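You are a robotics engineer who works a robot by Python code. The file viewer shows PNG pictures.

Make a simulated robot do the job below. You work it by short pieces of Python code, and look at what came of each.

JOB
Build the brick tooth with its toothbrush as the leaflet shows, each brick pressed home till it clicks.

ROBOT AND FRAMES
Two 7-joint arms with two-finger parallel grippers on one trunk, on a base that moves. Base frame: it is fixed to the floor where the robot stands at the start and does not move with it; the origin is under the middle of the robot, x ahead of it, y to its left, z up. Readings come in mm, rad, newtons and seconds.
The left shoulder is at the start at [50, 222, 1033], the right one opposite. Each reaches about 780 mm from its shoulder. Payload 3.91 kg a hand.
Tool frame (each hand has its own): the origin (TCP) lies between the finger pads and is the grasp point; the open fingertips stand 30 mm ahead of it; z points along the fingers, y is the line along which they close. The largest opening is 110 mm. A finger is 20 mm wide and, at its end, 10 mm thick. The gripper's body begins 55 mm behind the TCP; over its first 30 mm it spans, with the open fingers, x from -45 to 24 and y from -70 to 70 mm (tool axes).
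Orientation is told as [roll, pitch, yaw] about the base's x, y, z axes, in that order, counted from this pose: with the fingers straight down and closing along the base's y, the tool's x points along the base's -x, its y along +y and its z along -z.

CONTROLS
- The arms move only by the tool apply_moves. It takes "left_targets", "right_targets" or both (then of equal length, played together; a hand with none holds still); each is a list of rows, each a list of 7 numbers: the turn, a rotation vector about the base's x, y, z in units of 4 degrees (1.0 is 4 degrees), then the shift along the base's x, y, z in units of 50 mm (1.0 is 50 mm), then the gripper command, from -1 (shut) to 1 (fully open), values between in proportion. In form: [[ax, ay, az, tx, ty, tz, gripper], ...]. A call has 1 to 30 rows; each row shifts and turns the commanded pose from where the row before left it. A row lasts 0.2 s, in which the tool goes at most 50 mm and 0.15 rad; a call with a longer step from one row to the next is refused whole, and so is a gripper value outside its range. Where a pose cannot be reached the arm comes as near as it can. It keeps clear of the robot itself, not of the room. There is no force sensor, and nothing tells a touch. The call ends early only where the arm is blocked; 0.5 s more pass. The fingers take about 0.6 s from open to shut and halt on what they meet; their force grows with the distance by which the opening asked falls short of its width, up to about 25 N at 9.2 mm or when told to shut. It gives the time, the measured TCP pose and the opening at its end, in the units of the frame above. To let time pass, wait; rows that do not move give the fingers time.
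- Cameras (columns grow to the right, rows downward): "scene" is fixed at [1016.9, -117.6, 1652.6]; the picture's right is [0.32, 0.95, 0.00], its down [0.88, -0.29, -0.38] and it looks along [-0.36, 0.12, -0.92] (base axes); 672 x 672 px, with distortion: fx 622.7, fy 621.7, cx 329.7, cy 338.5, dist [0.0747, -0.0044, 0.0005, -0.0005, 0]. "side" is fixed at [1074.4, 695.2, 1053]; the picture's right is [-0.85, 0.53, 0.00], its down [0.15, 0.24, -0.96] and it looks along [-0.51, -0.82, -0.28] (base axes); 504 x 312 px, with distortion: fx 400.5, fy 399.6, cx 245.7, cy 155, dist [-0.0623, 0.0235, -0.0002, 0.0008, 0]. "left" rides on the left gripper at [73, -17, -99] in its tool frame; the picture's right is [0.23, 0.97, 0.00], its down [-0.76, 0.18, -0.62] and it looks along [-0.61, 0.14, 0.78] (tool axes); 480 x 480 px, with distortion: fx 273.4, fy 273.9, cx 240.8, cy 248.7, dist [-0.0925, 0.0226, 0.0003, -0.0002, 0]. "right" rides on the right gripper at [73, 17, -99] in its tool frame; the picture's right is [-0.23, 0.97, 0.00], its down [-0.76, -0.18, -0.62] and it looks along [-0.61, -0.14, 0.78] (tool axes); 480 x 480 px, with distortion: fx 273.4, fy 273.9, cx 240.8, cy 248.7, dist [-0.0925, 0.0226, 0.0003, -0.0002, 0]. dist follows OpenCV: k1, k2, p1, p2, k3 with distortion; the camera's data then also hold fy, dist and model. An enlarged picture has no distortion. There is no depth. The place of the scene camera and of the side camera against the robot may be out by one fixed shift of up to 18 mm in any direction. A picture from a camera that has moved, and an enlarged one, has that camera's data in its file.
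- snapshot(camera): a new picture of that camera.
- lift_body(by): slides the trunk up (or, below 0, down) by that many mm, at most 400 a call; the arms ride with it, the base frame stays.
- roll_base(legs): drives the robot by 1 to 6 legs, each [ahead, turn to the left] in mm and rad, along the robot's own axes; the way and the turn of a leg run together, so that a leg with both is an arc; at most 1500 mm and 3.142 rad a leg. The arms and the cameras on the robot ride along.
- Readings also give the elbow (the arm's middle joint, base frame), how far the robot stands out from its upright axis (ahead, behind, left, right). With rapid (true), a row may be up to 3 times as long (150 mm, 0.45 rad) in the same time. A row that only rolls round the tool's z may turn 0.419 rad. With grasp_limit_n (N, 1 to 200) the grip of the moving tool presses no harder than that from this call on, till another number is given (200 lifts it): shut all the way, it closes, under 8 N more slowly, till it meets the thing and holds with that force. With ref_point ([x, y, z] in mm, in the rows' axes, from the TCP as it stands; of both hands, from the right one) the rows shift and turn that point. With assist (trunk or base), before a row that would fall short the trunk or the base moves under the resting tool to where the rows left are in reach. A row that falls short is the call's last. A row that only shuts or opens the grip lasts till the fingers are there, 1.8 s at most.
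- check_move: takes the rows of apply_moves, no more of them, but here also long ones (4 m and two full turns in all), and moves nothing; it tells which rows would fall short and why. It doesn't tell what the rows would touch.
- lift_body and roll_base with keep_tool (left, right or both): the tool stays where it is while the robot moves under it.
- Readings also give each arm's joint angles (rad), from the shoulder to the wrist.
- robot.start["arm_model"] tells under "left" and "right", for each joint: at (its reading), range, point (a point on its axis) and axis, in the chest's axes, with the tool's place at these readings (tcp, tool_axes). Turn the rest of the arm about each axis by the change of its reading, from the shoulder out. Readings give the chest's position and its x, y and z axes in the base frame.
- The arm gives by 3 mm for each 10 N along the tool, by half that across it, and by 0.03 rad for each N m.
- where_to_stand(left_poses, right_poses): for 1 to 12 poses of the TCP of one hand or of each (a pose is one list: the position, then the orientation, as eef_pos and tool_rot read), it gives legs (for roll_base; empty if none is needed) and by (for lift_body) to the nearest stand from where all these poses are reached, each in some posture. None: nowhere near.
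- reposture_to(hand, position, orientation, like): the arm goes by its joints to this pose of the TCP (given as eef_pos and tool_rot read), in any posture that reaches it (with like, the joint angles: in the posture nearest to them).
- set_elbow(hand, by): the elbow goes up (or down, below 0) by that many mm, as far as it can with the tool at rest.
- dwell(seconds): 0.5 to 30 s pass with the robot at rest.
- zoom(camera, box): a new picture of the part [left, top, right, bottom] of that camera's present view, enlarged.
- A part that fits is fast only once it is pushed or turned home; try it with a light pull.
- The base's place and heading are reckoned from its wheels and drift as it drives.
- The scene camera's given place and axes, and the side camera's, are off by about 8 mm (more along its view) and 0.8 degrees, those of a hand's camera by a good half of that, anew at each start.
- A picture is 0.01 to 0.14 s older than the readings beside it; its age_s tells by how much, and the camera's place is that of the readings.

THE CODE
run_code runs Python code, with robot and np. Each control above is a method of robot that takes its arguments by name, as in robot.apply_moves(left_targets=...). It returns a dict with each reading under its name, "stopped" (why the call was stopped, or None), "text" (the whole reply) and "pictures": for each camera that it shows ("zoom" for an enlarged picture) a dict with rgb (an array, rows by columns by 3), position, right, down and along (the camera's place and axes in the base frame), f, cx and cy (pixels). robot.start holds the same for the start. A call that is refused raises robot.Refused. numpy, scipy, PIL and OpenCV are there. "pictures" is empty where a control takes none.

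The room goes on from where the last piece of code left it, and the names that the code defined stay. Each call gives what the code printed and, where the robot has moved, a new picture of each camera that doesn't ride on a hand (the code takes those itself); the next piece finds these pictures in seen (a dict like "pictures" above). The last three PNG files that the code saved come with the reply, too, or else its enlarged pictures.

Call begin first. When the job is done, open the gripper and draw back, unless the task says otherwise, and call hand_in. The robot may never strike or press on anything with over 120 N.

Request:
begin()

```text
The code runs in /workdir/runs/start0.
clock: 0.0
left_eef_pos: [378.0, 235.6, 949.3]
left_tool_rot: [-0.001, 0.002, 0.003]
left_width: 109.9
left_joint angles: [1.641, 1.007, -1.276, 2.019, -1.377, 1.871, -2.093]
left_elbow: [225.5, 462.6, 1050.4]
right_eef_pos: [377.7, -140.0, 963.6]
right_tool_rot: [0.001, 0.0, 0.0]
right_width: 109.9
right_joint angles: [1.517, 0.649, -1.08, 1.962, -1.429, 2.011, -1.808]
right_elbow: [296.5, -388.4, 1028.2]
trunk travel left (down, up): [-275.0, 207.0]
robot x, y, heading: [-1.0, 2.7, 0.004]
stands out: [425.0, 293.0, 530.0, 457.0]
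chest position: [0.4, -0.8, 1032.8]
chest axes: [[1.0, 0.0, 0.0], [0.0, 1.0, 0.0], [0.0, 0.0, 1.0]]
at 0 s; pictures: scene, side
```

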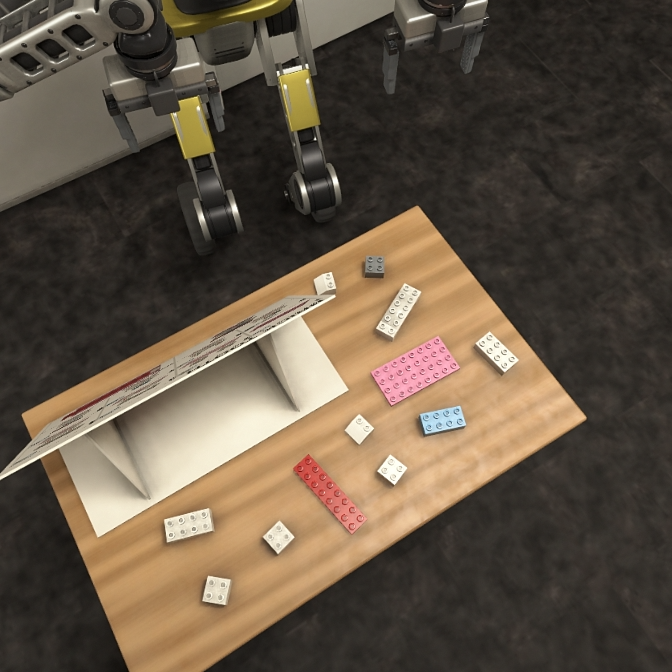

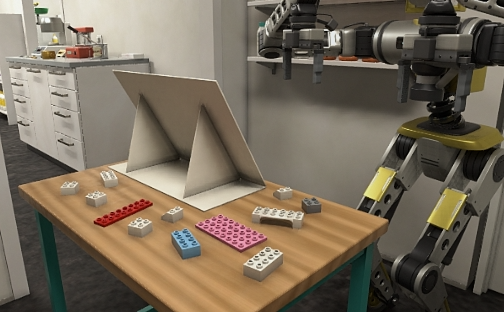

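```python
import cv2, json
from PIL import Image
def sv(name, rgb): Image.fromarray(np.asarray(rgb).astype(np.uint8)).save(name)
print(robot.start.keys())
print(robot.start['arm_model'])
l=robot.snapshot(camera='left'); r=robot.snapshot(camera='right')
print(l['text'])
print({k:v for k,v in l['pictures']['left'].items() if k!='rgb'})
sv('l.png',l['pictures']['left']['rgb']); sv('r.png',r['pictures']['right']['rgb'])
z=robot.zoom(camera='scene',box=[270,200,600,530])
print({k:(v if k!='rgb' else v.shape) for k,v in z['pictures']['zoom'].items()})
sv('z.png',z['pictures']['zoom']['rgb'])
```

```text
dict_keys(['stopped', 'text', 'clock', 'left_eef_pos', 'left_tool_rot', 'left_width', 'left_joint angles', 'left_elbow', 'right_eef_pos', 'right_tool_rot', 'right_width', 'right_joint angles', 'right_elbow', 'trunk travel left (down, up)', 'robot x, y, heading', 'stands out', 'chest position', 'chest axes', 'pictures', 'arm_model'])
{'left': {'at': [1.64131, 1.00671, -1.27601, 2.01952, -1.37689, 1.87169, -2.0923], 'range': [[-1.15192, 2.96706], [-0.40143, 2.56563], [-2.56563, 2.56563], [0.03491, 2.51327], [-2.86234, 2.86234], [-2.00713, 2.00713], [-3.00197, 3.00197]], 'point': [[50.0, 157.8, 0.0], [50.0, 222.2, 0.0], [97.6, 297.7, 3.4], [224.4, 463.5, 18.1], [284.8, 398.0, 49.1], [378.2, 236.0, 107.1], [378.2, 236.0, 52.1]], 'axis': [[0.0, -1.0, 0.0], [-0.0704, 0.0, 0.9975], [-0.5333, -0.8451, -0.0377], [0.3124, -0.1553, -0.9372], [-0.477, 0.8275, -0.2962], [0.8663, 0.4995, 0.0004], [-0.0002, -0.0004, 1.0]], 'slides': [False, False, False, False, False, False, False], 'tcp': [378.3, 236.1, -82.9], 'tool_axes': [[-1.0, -0.0016, -0.0002], [-0.0016, 1.0, 0.0004], [0.0002, 0.0004, -1.0]]}, 'right': {'at': [1.51599, 0.64856, -1.07949, 1.96105, -1.42925, 2.00992, -1.80834], 'range':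 [[-1.15192, 2.96706], [-0.40143, 2.56563], [-2.56563, 2.56563], [0.03491, 2.51327], [-2.86234, 2.86234], [-2.00713, 2.00713], [-3.00197, 3.00197]], 'point': [[50.0, -157.8, 0.0], [50.0, -222.2, 0.0], [121.0, -276.2, -3.9], [298.0, -387.9, -4.2], [336.6, -312.7, 37.6], [378.3, -140.4, 120.9], [378.3, -140.4, 65.9]], 'axis': [[0.0, -1.0, 0.0], [-0.0548, 0.0, -0.9985], [0.7958, -0.604, -0.0437], [-0.2362, -0.376, 0.896], [0.213, 0.8797, 0.4252], [-0.9719, 0.2353, 0.0], [0.0, 0.0, -1.0]], 'slides': [False, False, False, False, False, False, False], 'tcp': [378.3, -140.4, -69.1], 'tool_axes': [[-1.0, 0.0, 0.0], [0.0, 1.0, 0.0], [0.0, 0.0, -1.0]]}}
taken
{'position': array([ 304.2,  218.6, 1048.5]), 'right': array([-2.290e-01,  9.734e-01, -5.000e-04]), 'down': array([0.7611, 0.1794, 0.6233]), 'along': array([ 0.6068,  0.1424, -0.782 ]), 'f': 273.4, 'cx': 240.8, 'cy': 248.7, 'fy': 273.9, 'dist': array([-0.0925,  0.0226,  0.0003, -0.0002,  0.    ]), 'model': 'radial', 'age_s': 0.051}
{'position': array([1016.9, -117.6, 1652.6]), 'right': array([0.3188, 0.9478, 0.    ]), 'down': array([ 0.876 , -0.2946, -0.3818]), 'along': array([-0.3619,  0.1217, -0.9243]), 'f': 1274.2, 'cx': 123.9, 'cy': 282.5, 'age_s': 0.023, 'rgb': (672, 672, 3)}
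at 0 s; pictures: l.png, r.png, z.png
```

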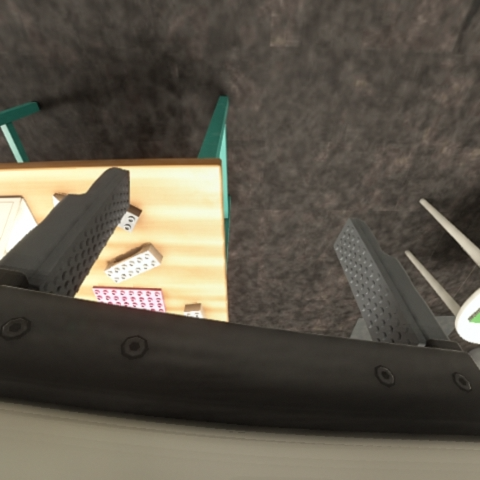

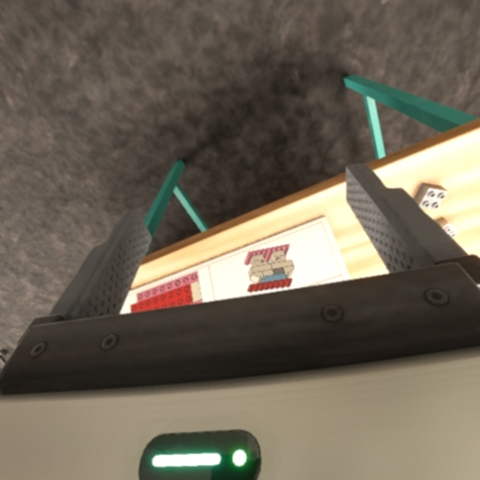

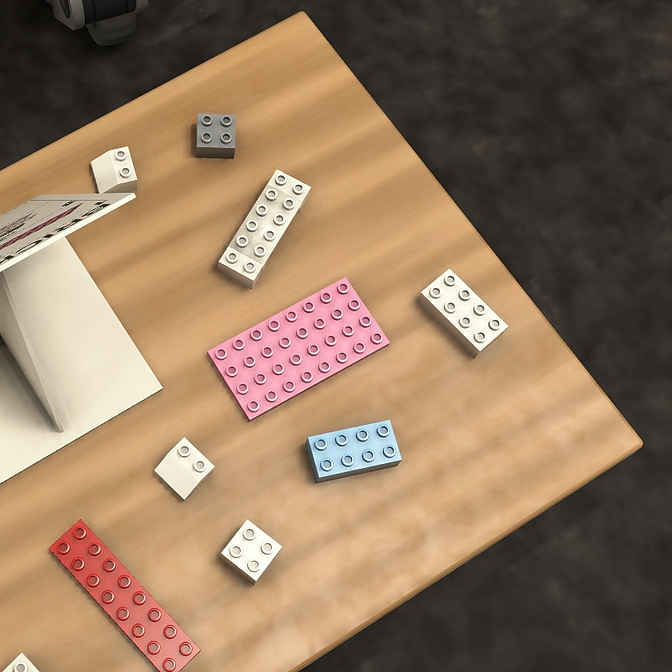

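```python
from scipy.spatial.transform import Rotation as Rot
from scipy.optimize import least_squares
def camR(p):
    R=np.array([p['right'],p['down'],p['along']],float).T
    u,s,vt=np.linalg.svd(R); return u@vt
def camK(p): return np.array([[p['f'],0,p['cx']],[0,p.get('fy',p['f']),p['cy']],[0,0,1.]])
def camD(p): return np.array(p.get('dist',np.zeros(5)),float)
def ray(p,uv):
    uv=np.array(uv,float).reshape(-1,1,2)
    n=cv2.undistortPointsIter(uv,camK(p),camD(p),None,None,(cv2.TERM_CRITERIA_COUNT,30,1e-9)).reshape(-1,2)
    d=np.c_[n,np.ones(len(n))]@camR(p).T
    return d/np.linalg.norm(d,axis=1,keepdims=True)
def onz(p,uv,z):
    d=ray(p,uv); o=np.array(p['position'],float)
    return np.squeeze(o+d*((z-o[2])/d[:,2:3]))
def proj(p,X):
    X=np.array(X,float).reshape(-1,3)
    c=(X-np.array(p['position']))@camR(p)
    uv,_=cv2.projectPoints(c,np.zeros(3),np.zeros(3),camK(p),camD(p))
    return np.squeeze(uv.reshape(-1,2))
def tri(obs):
    A=np.zeros((3,3));b=np.zeros(3)
    for p,uv in obs:
        d=ray(p,uv)[0];M=np.eye(3)-np.outer(d,d);A+=M;b+=M@np.array(p['position'])
    X=np.linalg.solve(A,b)
    return X,[float(np.linalg.norm(np.cross(ray(p,uv)[0],X-p['position']))) for p,uv in obs]
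np.set_printoptions(precision=2,suppress=True,linewidth=150)
S=robot.start['pictures']['scene'];D=robot.start['pictures']['side']
for n,a,b in [('tab near-left',(418,206),(388,221)),('tab far-left',(586,417),(204,318)),('leaf top left',(335,295),(216,80)),('leaf top right',(-2,476),(112,70)),('leafbase far left',(347,389),(204,210)),('leafbase far right',(98,536),(108,167)),('grey',(374,264),(311,201)),('pink',(416,370),(231,231)),('blue',(443,418),(185,238))]:
    print(n,*tri([(S,a),(D,b)]))
z=robot.zoom(camera='side',box=[40,150,340,300]); sv('z.png',z['pictures']['zoom']['rgb'])
z=robot.zoom(camera='scene',box=[130,400,420,640]); sv('z2.png',z['pictures']['zoom']['rgb'])
```

```text
tab near-left [457.25 236.33 709.12] [2.857306725609149, 2.8573067256092854]
tab far-left [902.7  327.39 730.92] [2.751169441891898, 2.7511694418918924]
leaf top left [704.17  -6.08 976.28] [4.004928692059658, 4.004928692059533]
leaf top right [ 799.38 -411.08  975.72] [9.87966460022849, 9.879664600228566]
leafbase far left [743.22   3.35 712.22] [3.8551173490533306, 3.8551173490533275]
leafbase far right [ 838.56 -404.64  709.47] [6.971824471278603, 6.971824471278584]
grey [553.94 116.2  730.72] [2.979112175995091, 2.9791121759951853]
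pink [746.78 118.34 714.28] [1.8434947923657243, 1.8434947923656182]
blue [837.8  124.39 728.73] [3.7391642893109154, 3.739164289311065]
at 0 s; pictures: z.png, z2.png
```

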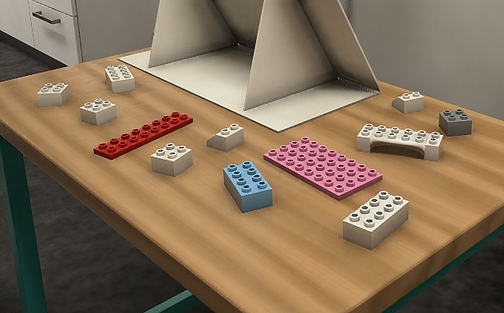

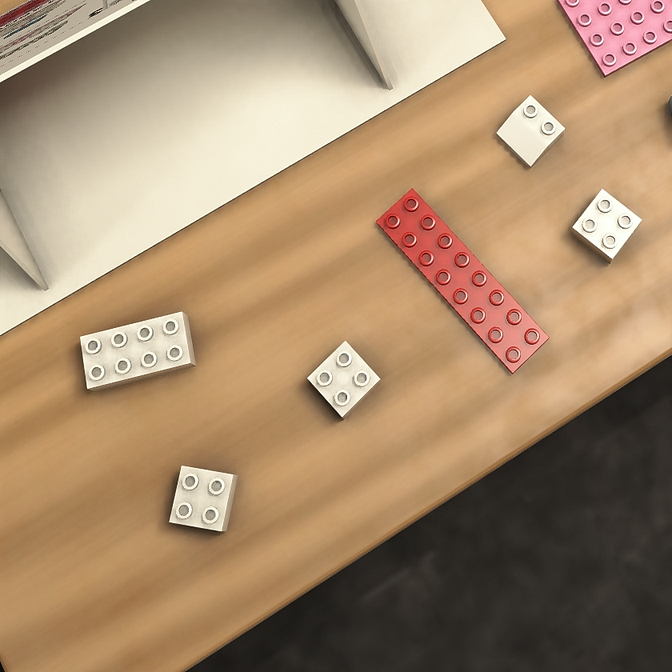

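```python
R0=np.diag([-1.,1,-1])
def rpy2R(rpy): return Rot.from_euler('xyz',rpy).as_matrix()@R0
def R2rpy(R): return Rot.from_matrix(R@R0).as_euler('xyz')
st=dict(robot.start)
grip={'left':1.0,'right':1.0}
def upd(r):
    for k,v in r.items():
        if k not in('pictures',): st[k]=v
    if r.get('stopped'): print('STOPPED:',r['stopped'])
    return r
def pose(h): return np.array(st[h+'_eef_pos'],float), rpy2R(st[h+'_tool_rot'])
def rows_to(p0,Ra,p1,Rb,g,step=40,rstep=0.12,nmin=1):
    rv=Rot.from_matrix(Rb@Ra.T).as_rotvec(); d=np.array(p1,float)-p0
    n=int(max(nmin,np.ceil(np.linalg.norm(d)/step),np.ceil(np.linalg.norm(rv)/rstep)))
    return [list(map(float,np.r_[rv/n/np.radians(4),d/n/50,g])) for i in range(n)]
def play(h,rows,**kw):
    r=None
    for i in range(0,len(rows),30):
        r=upd(robot.apply_moves(**{h+'_targets':rows[i:i+30]},**kw))
        if r.get('stopped'): break
    return r
def move(h,p=None,R=None,g=None,step=40,rstep=0.12,verbose=True,**kw):
    p0,Ra=pose(h)
    if p is None: p=p0
    if R is None: R=Ra
    if g is not None: grip[h]=g
    r=play(h,rows_to(p0,Ra,p,R,grip[h],step,rstep),**kw)
    p1,Rb=pose(h)
    if verbose: print(h,'at',p1,'rpy',np.degrees(st[h+'_tool_rot']),'err',p1-np.array(p),np.degrees(Rot.from_matrix(Rb@R.T).as_rotvec()),'w',st[h+'_width'])
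    return r
def Rd(yaw,pitch=0,roll=0): return rpy2R(np.radians([roll,pitch,yaw]))
def snap(c,name=None):
    r=robot.snapshot(camera=c); p=r['pictures'][c]
    if name: sv(name,p['rgb'])
    return p
def zoom(c,box,name=None):
    r=robot.zoom(camera=c,box=[int(round(b)) for b in box]); p=r['pictures']['zoom']
    if name: sv(name,p['rgb'])
    return p
p0,Ra=pose('right')
rows=rows_to(p0,Ra,[520,-250,930],Rd(20,-48),1)
print(robot.check_move(right_targets=rows)['text'])
```

```text
every row is in reach
at 0 s; pictures: scene, side
```

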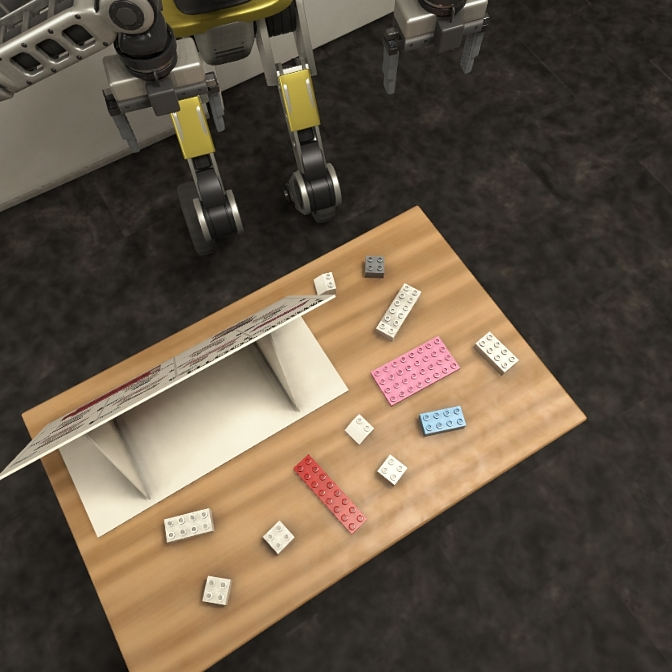

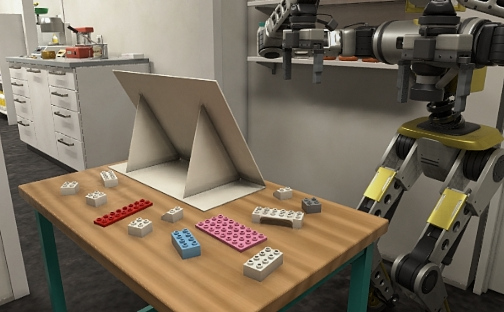

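```python
move('right',[520,-250,950],Rd(20,-48))
p=snap('right'); sv('r.png',cv2.resize(p['rgb'][::-1,::-1],None,fx=2,fy=2))
```

```text
right at [ 521.  -250.3  949.2] rpy [  0.11 -47.96  20.11] err [ 1.  -0.3 -0.8] [0.06 0.07 0.2 ] w 109.9
at 2 s; pictures: scene, side, r.png
```

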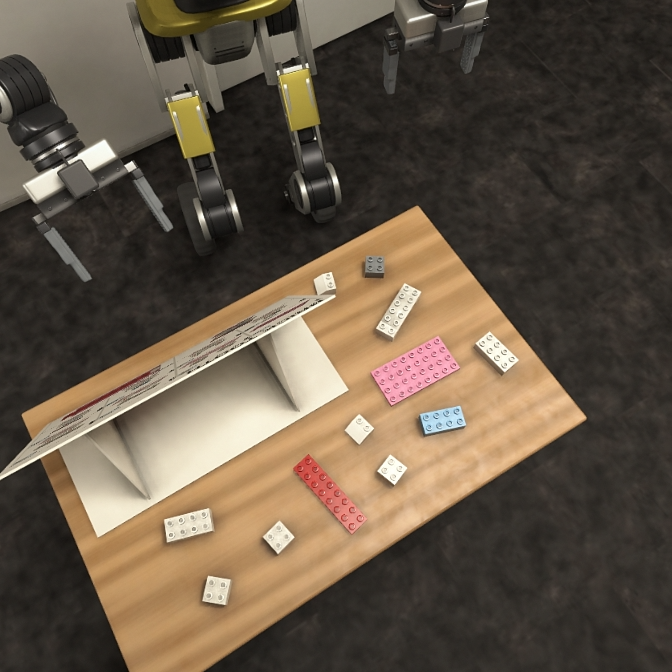

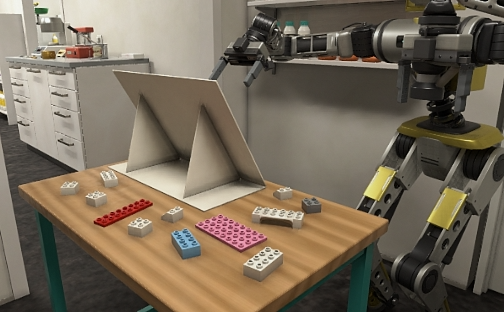

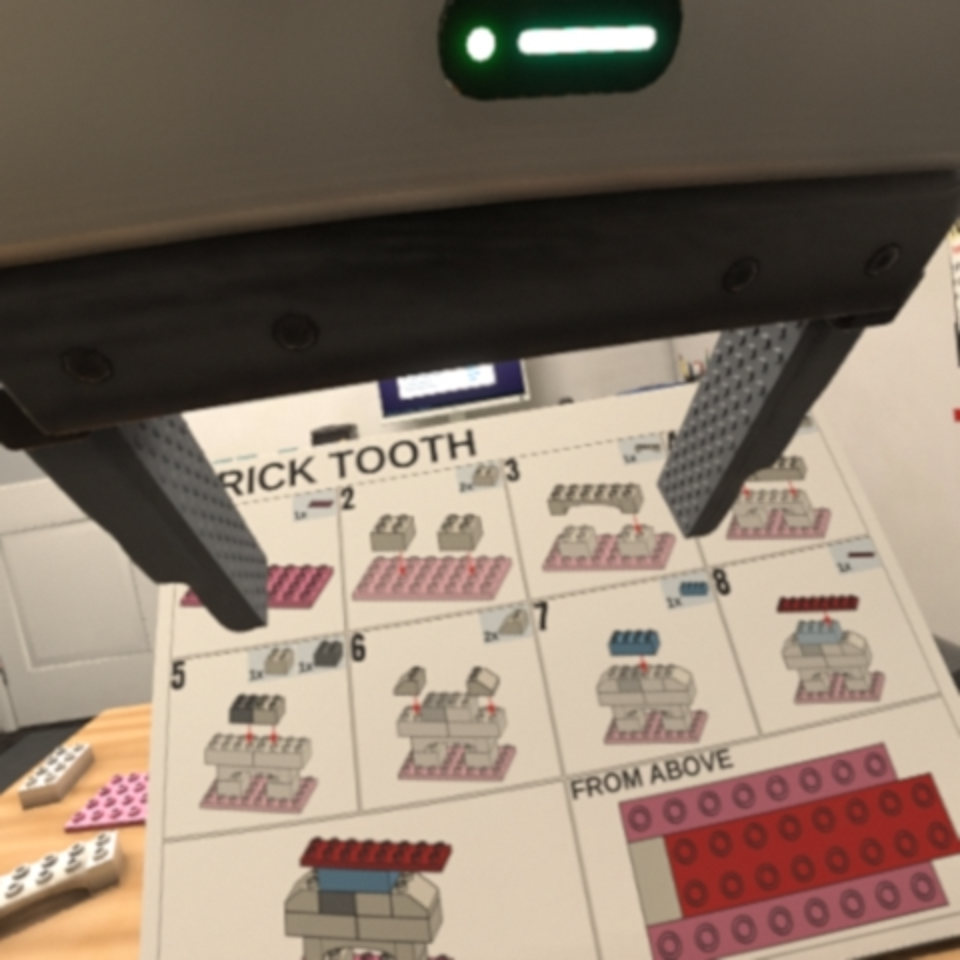

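```python
def zoomflip(c,box2,name):  # box in the flipped 2x picture
    l,t,r,b=box2
    p=zoom(c,[480-r/2,480-b/2,480-l/2,480-t/2])
    im=p['rgb'][::-1,::-1]
    sv(name,cv2.resize(im,None,fx=2,fy=2,interpolation=cv2.INTER_CUBIC)); return p
zoomflip('right',[330,440,540,650],'a.png')
zoomflip('right',[500,410,710,620],'b.png')
zoomflip('right',[155,625,375,845],'c.png')
```

```text
at 2 s; pictures: a.png, b.png, c.png
```

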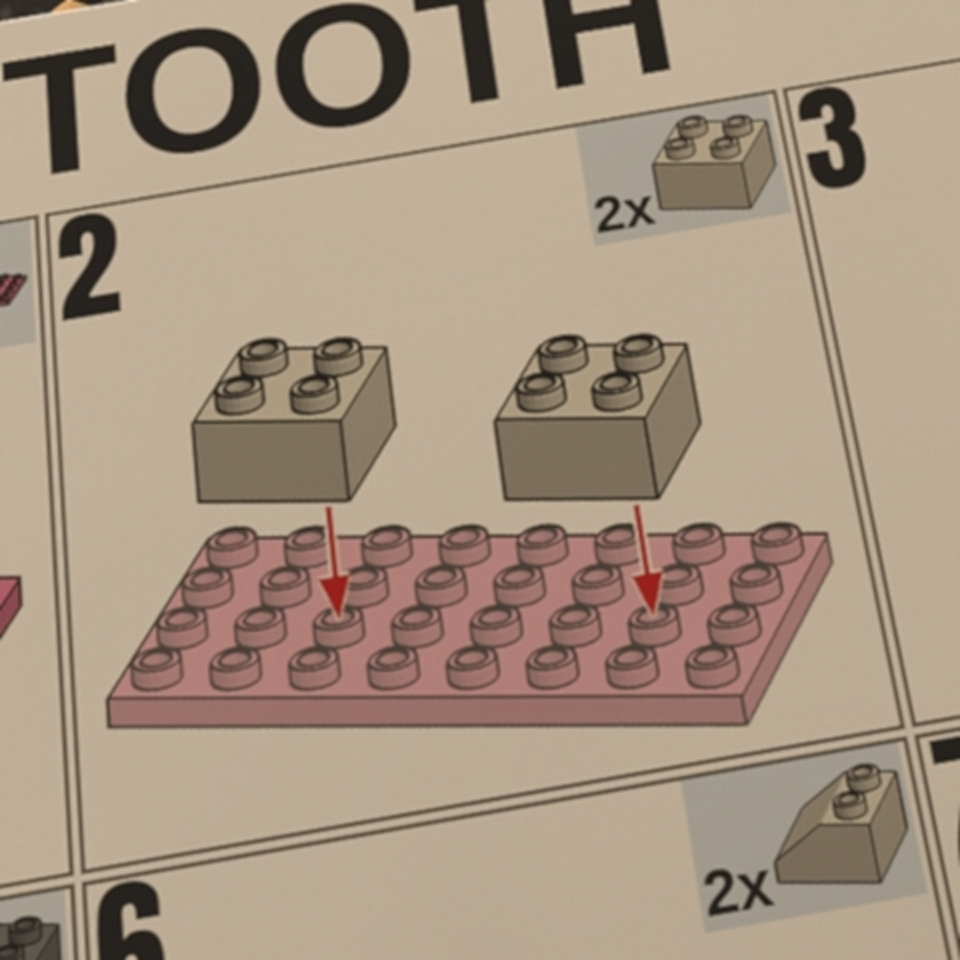

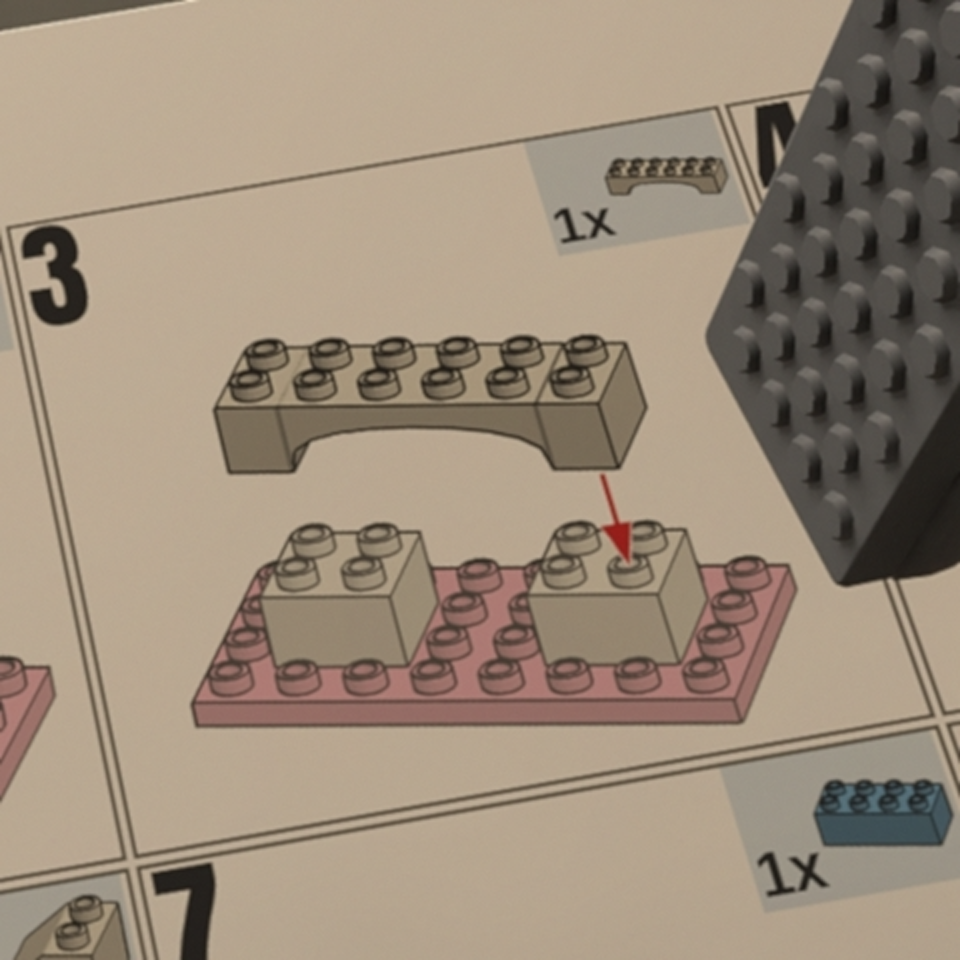

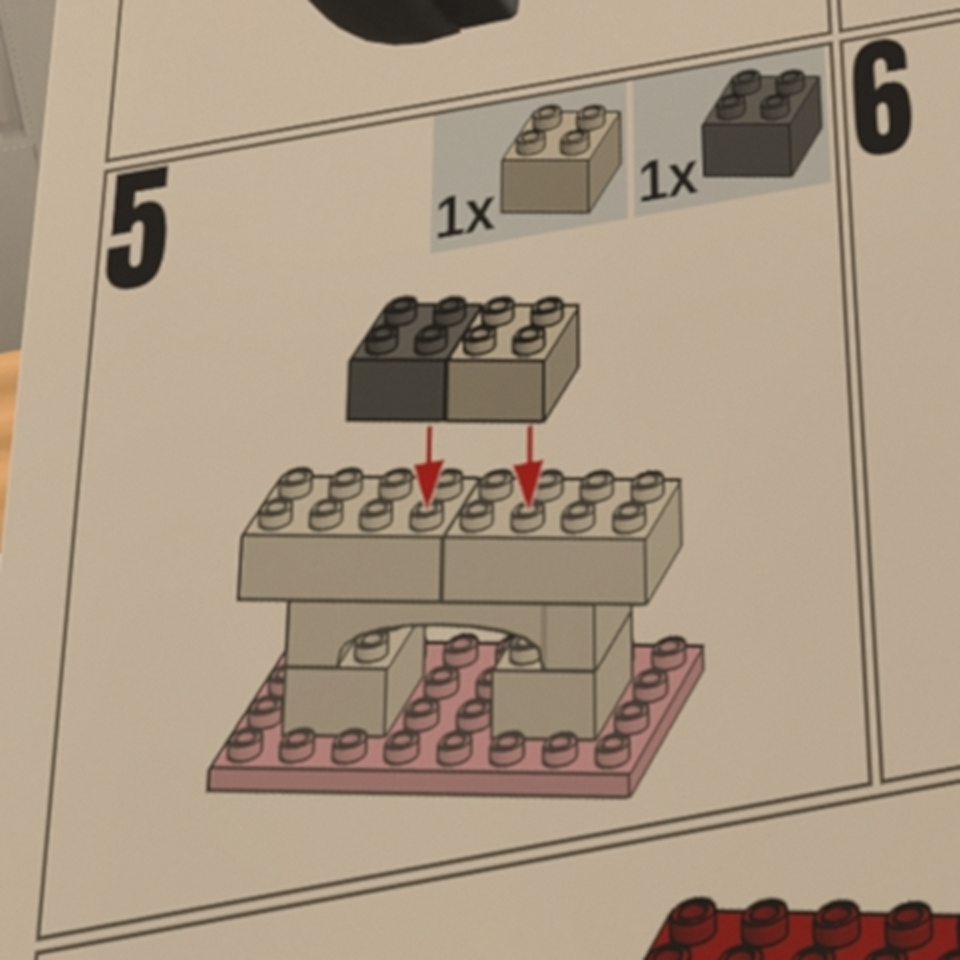

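```python
zoomflip('right',[345,595,565,815],'a.png')
zoomflip('right',[535,560,755,780],'b.png')
zoomflip('right',[715,525,935,745],'c.png')
```

```text
at 2 s; pictures: a.png, b.png, c.png
```

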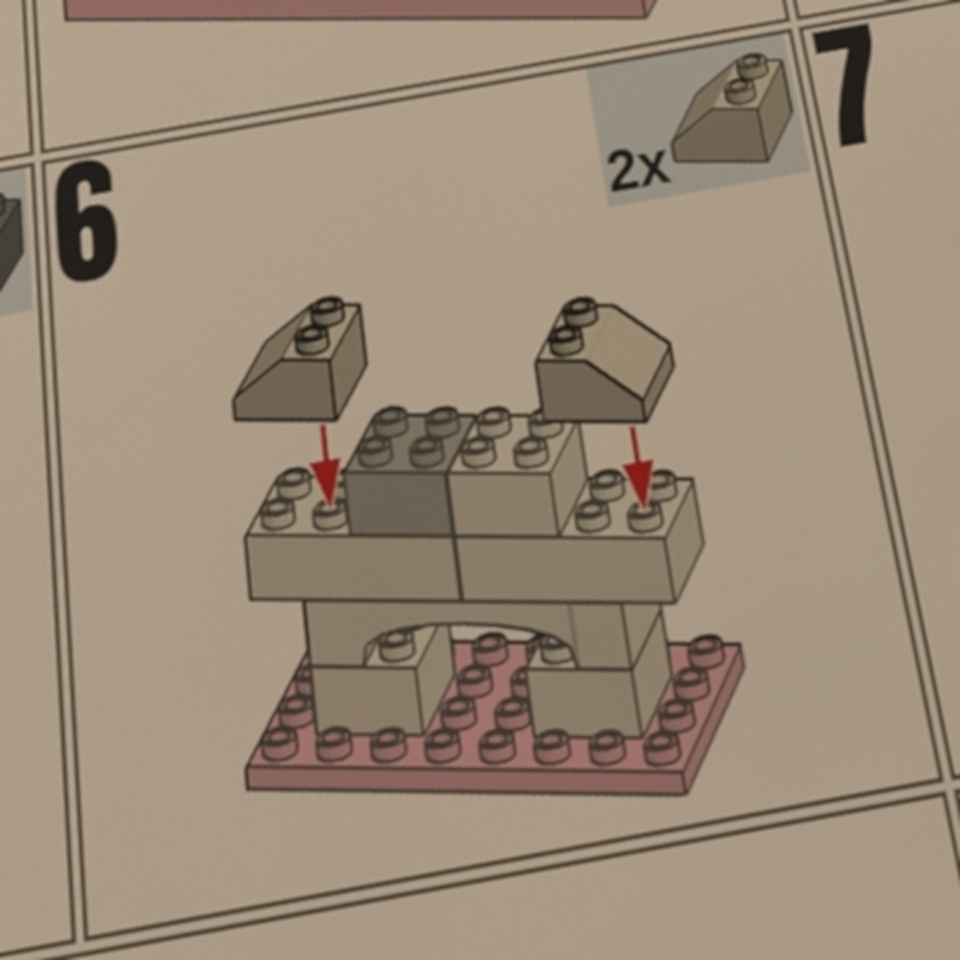

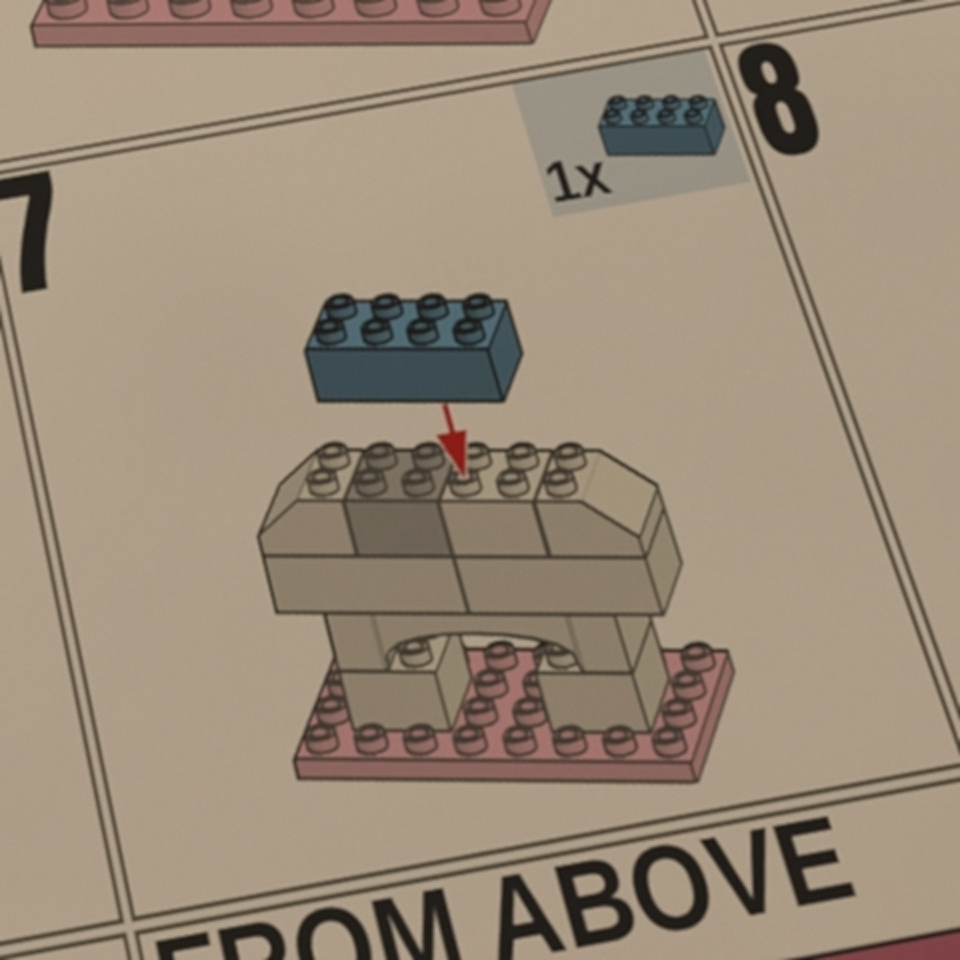

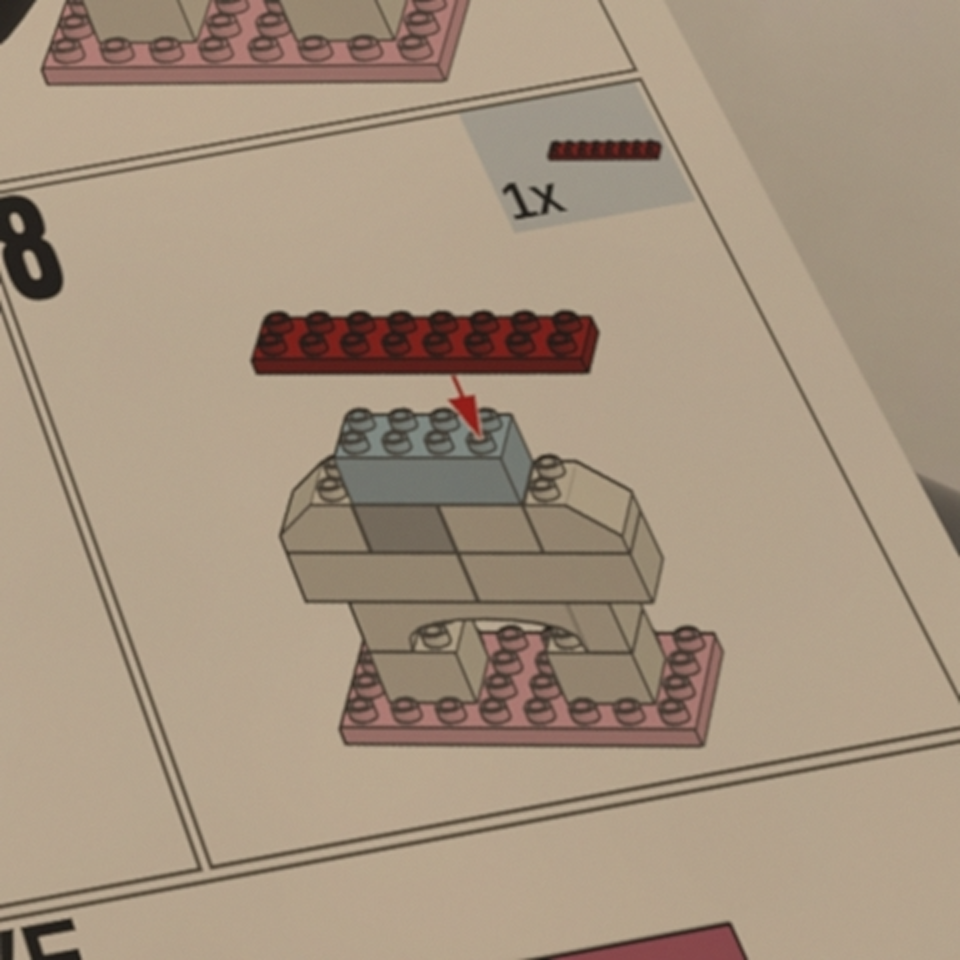

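```python
move('right',[530,-300,880],Rd(20,-45))
p=snap('right'); sv('r.png',cv2.resize(p['rgb'][::-1,::-1],None,fx=2,fy=2))
```

```text
right at [ 531.3 -300.6  880.2] rpy [ -0.29 -44.86  20.05] err [ 1.3 -0.6  0.2] [-0.24  0.06 -0.15] w 109.9
at 3 s; pictures: scene, side, r.png
```

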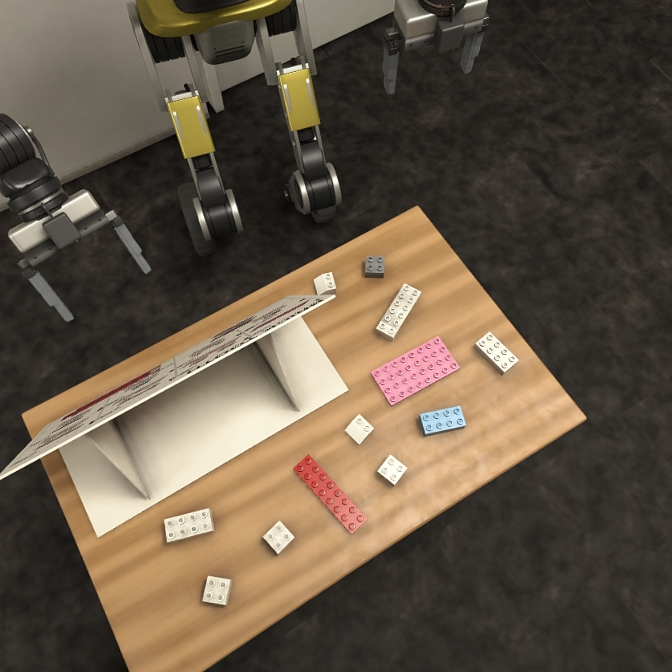

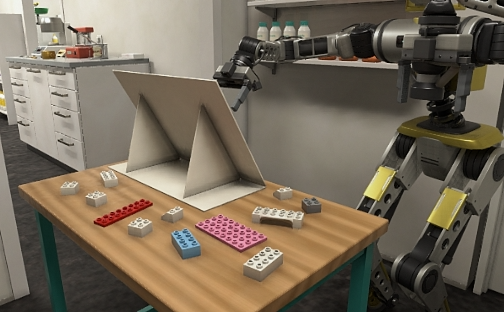

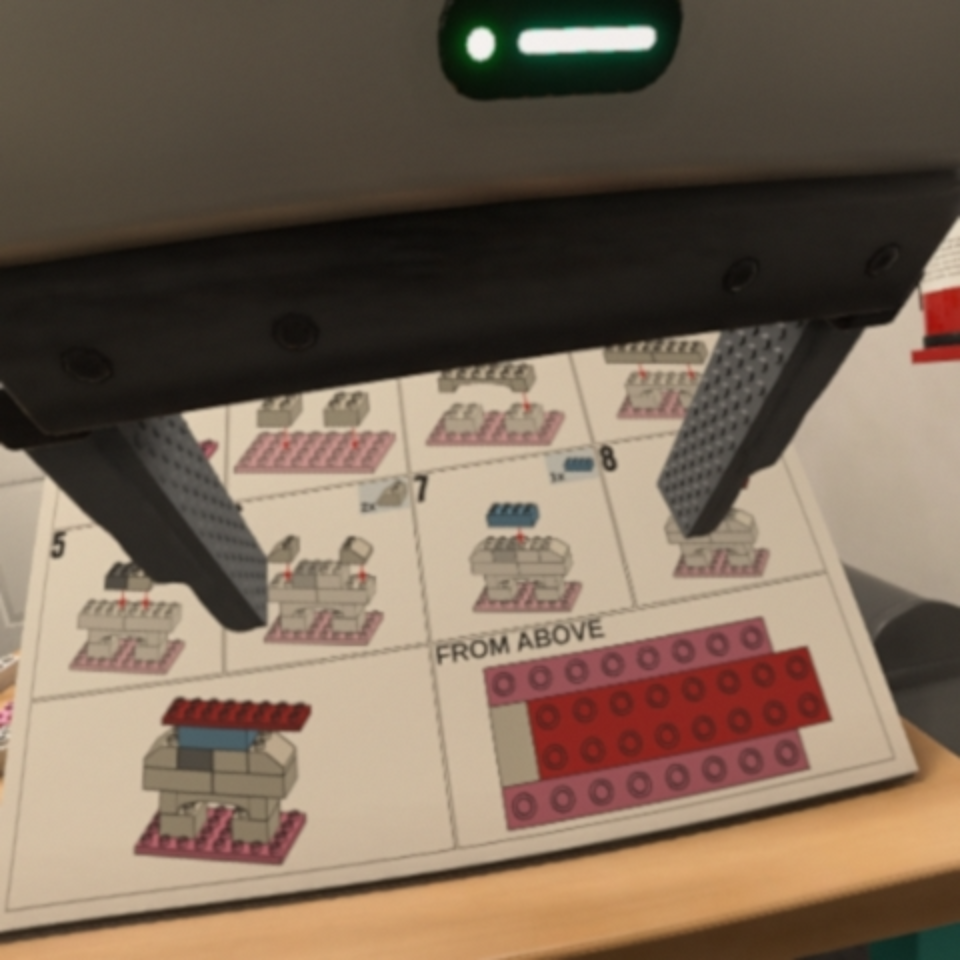

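```python
zoomflip('right',[110,660,340,890],'a.png')
move('right',[530,-330,975],Rd(20,-48))
p=snap('right'); sv('r.png',cv2.resize(p['rgb'][::-1,::-1],None,fx=2,fy=2))
zoomflip('right',[490,440,750,700],'b.png')
```

```text
right at [ 527.7 -328.6  976.7] rpy [  0.   -48.3   19.77] err [-2.3  1.4  1.7] [ 0.1  -0.28 -0.23] w 109.9
at 4 s; pictures: scene, side, a.png, r.png, b.png
```

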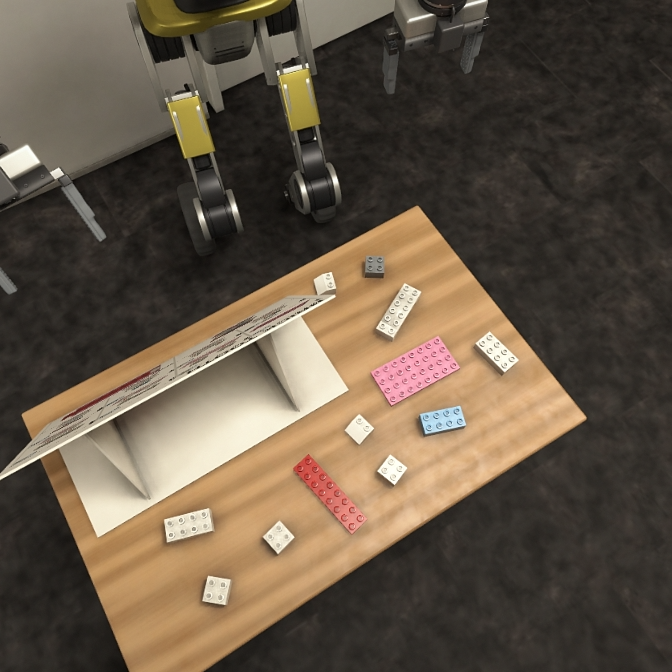

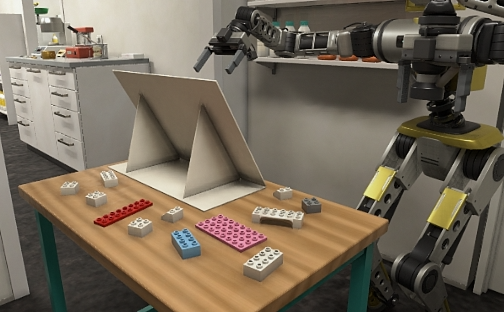

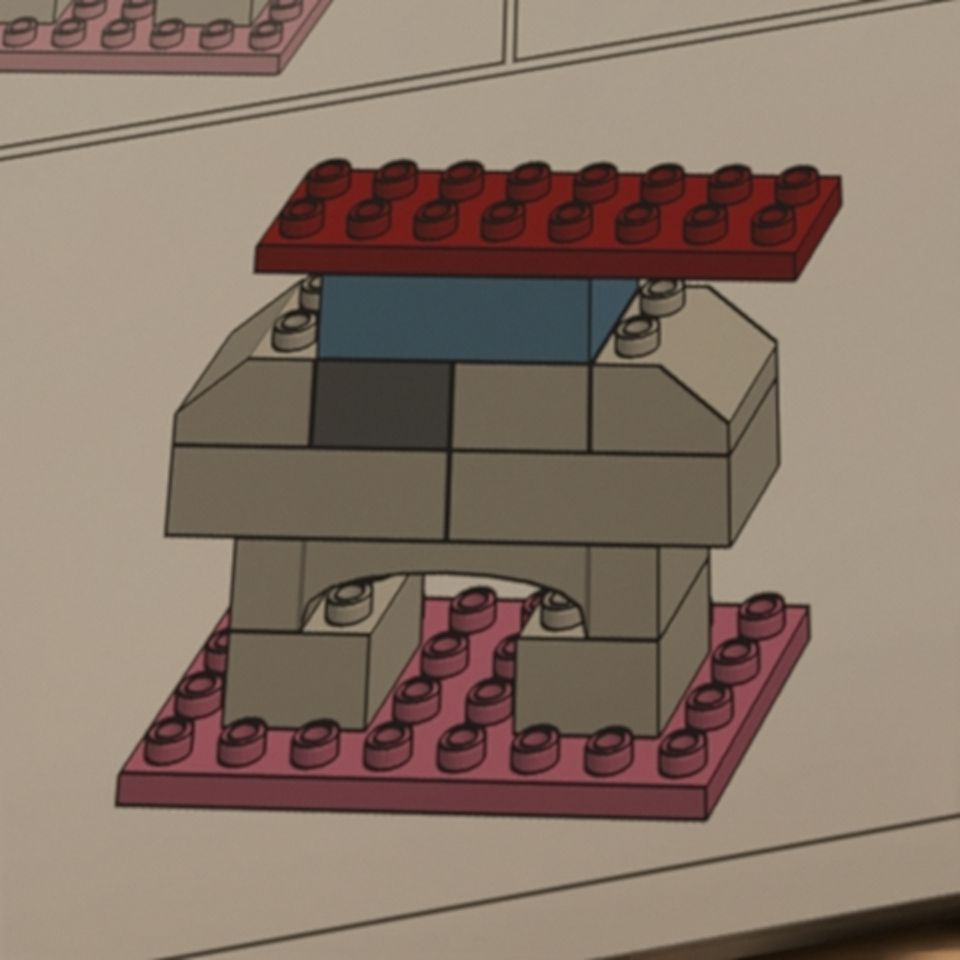

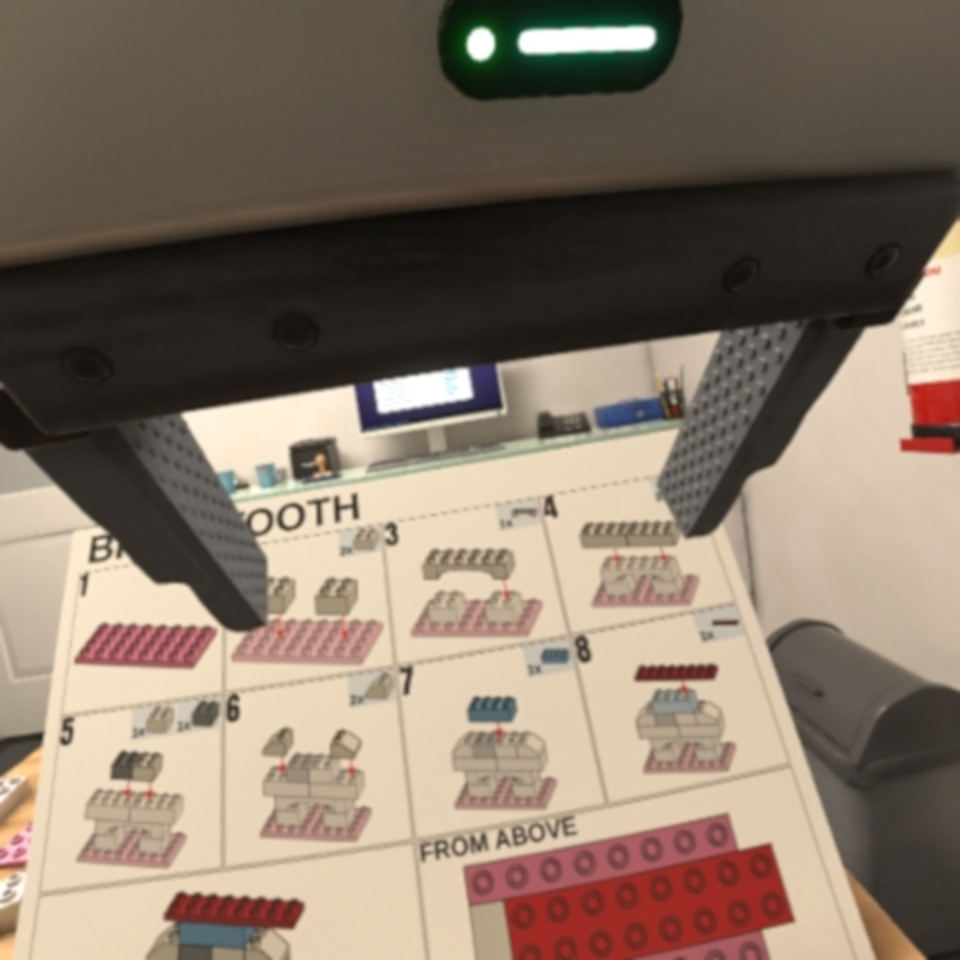

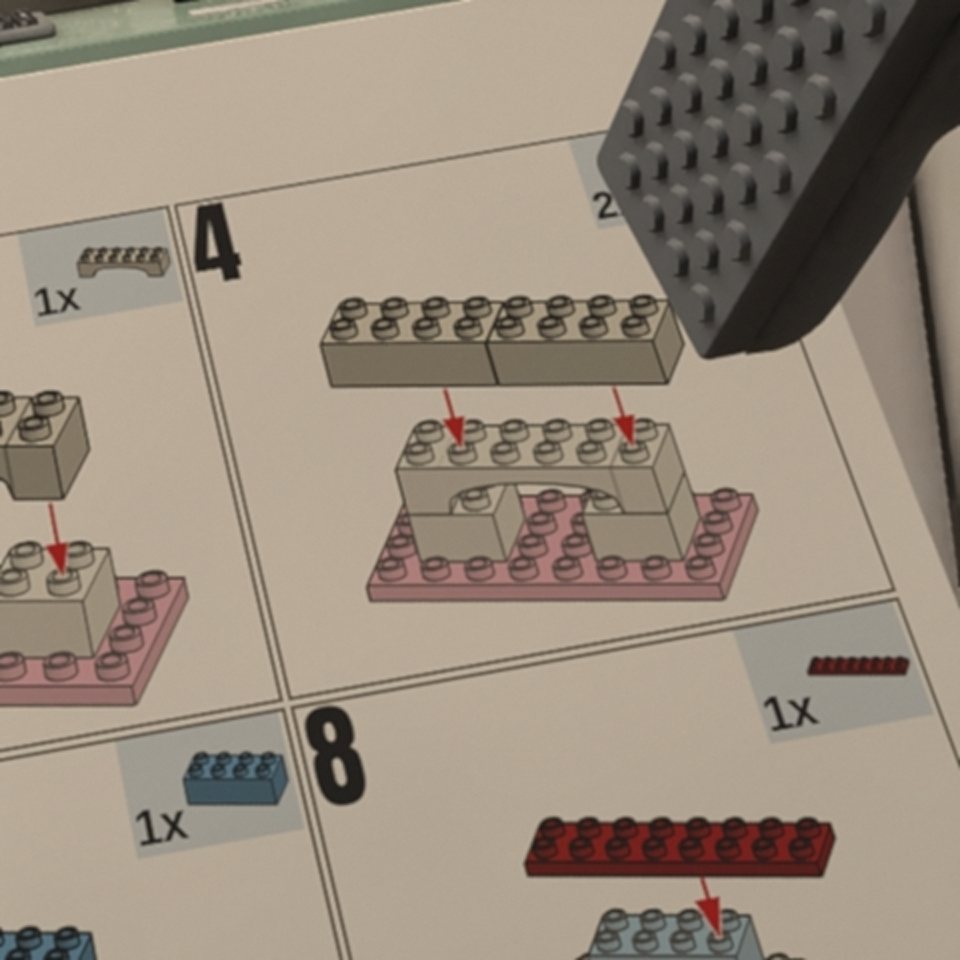

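```python
for n,uv,z in [('grey',(374,264),730),('slopeA',(325,281),730),('arch',(399,309),730),('w24a',(497,351),730),('pink',(416,370),718),('blue',(443,418),730),('slopeB',(360,428),730),('w22a',(392,469),730),('red',(330,493),718),('w22b',(278,537),730),('w22c',(216,591),730),('w24b',(188,525),730),('tNL',(418,206),712),('tFL',(586,417),712),('tNR',(22,414),712),('tFedge',(208,671),712),('tRedge',(129,671),712)]:
    print(n,onz(S,uv,z))
move('right',[380,-200,1000],Rd(0,0))
move('left',[420,260,1150],Rd(0,-35))
p=snap('left'); sv('a.png',cv2.resize(p['rgb'][::-1,::-1],None,fx=2,fy=2)); L1=p
move('left',[380,400,1150],Rd(45,-35))
p=snap('left'); sv('b.png',cv2.resize(p['rgb'][::-1,::-1],None,fx=2,fy=2)); L2=p
```

```text
grey [550.55 117.98 730.  ]
slopeA [554.78  29.57 730.  ]
arch [642.24 127.85 730.  ]
w24a [760.31 247.95 730.  ]
pink [746.04 118.12 718.  ]
blue [834.36 125.2  730.  ]
slopeB [809.1    0.58 730.  ]
w22a [881.82  24.45 730.  ]
red [883.79 -72.34 718.  ]
w22b [ 919.11 -161.35  730.  ]
w22c [ 958.06 -260.34  730.  ]
w24b [ 862.44 -276.8   730.  ]
tNL [456.07 237.2  712.  ]
tFL [897.62 337.49 712.  ]
tNR [ 617.13 -479.31  712.  ]
tFedge [1046.16 -295.96  712.  ]
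tRedge [1011.79 -392.88  712.  ]
right at [ 380.3 -200.6  998.2] rpy [-0.23  0.4   0.23] err [ 0.3 -0.6 -1.8] [-0.23  0.4   0.23] w 109.9
left at [ 421.   260.3 1150.8] rpy [  0.17 -34.95  -0.17] err [1.  0.3 0.8] [ 0.14  0.05 -0.07] w 109.9
left at [ 379.2  400.8 1149.5] rpy [ -0.57 -35.01  45.38] err [-0.8  0.8 -0.5] [-0.33 -0.34  0.05] w 109.9
at 10 s; pictures: scene, side, a.png, b.png
```

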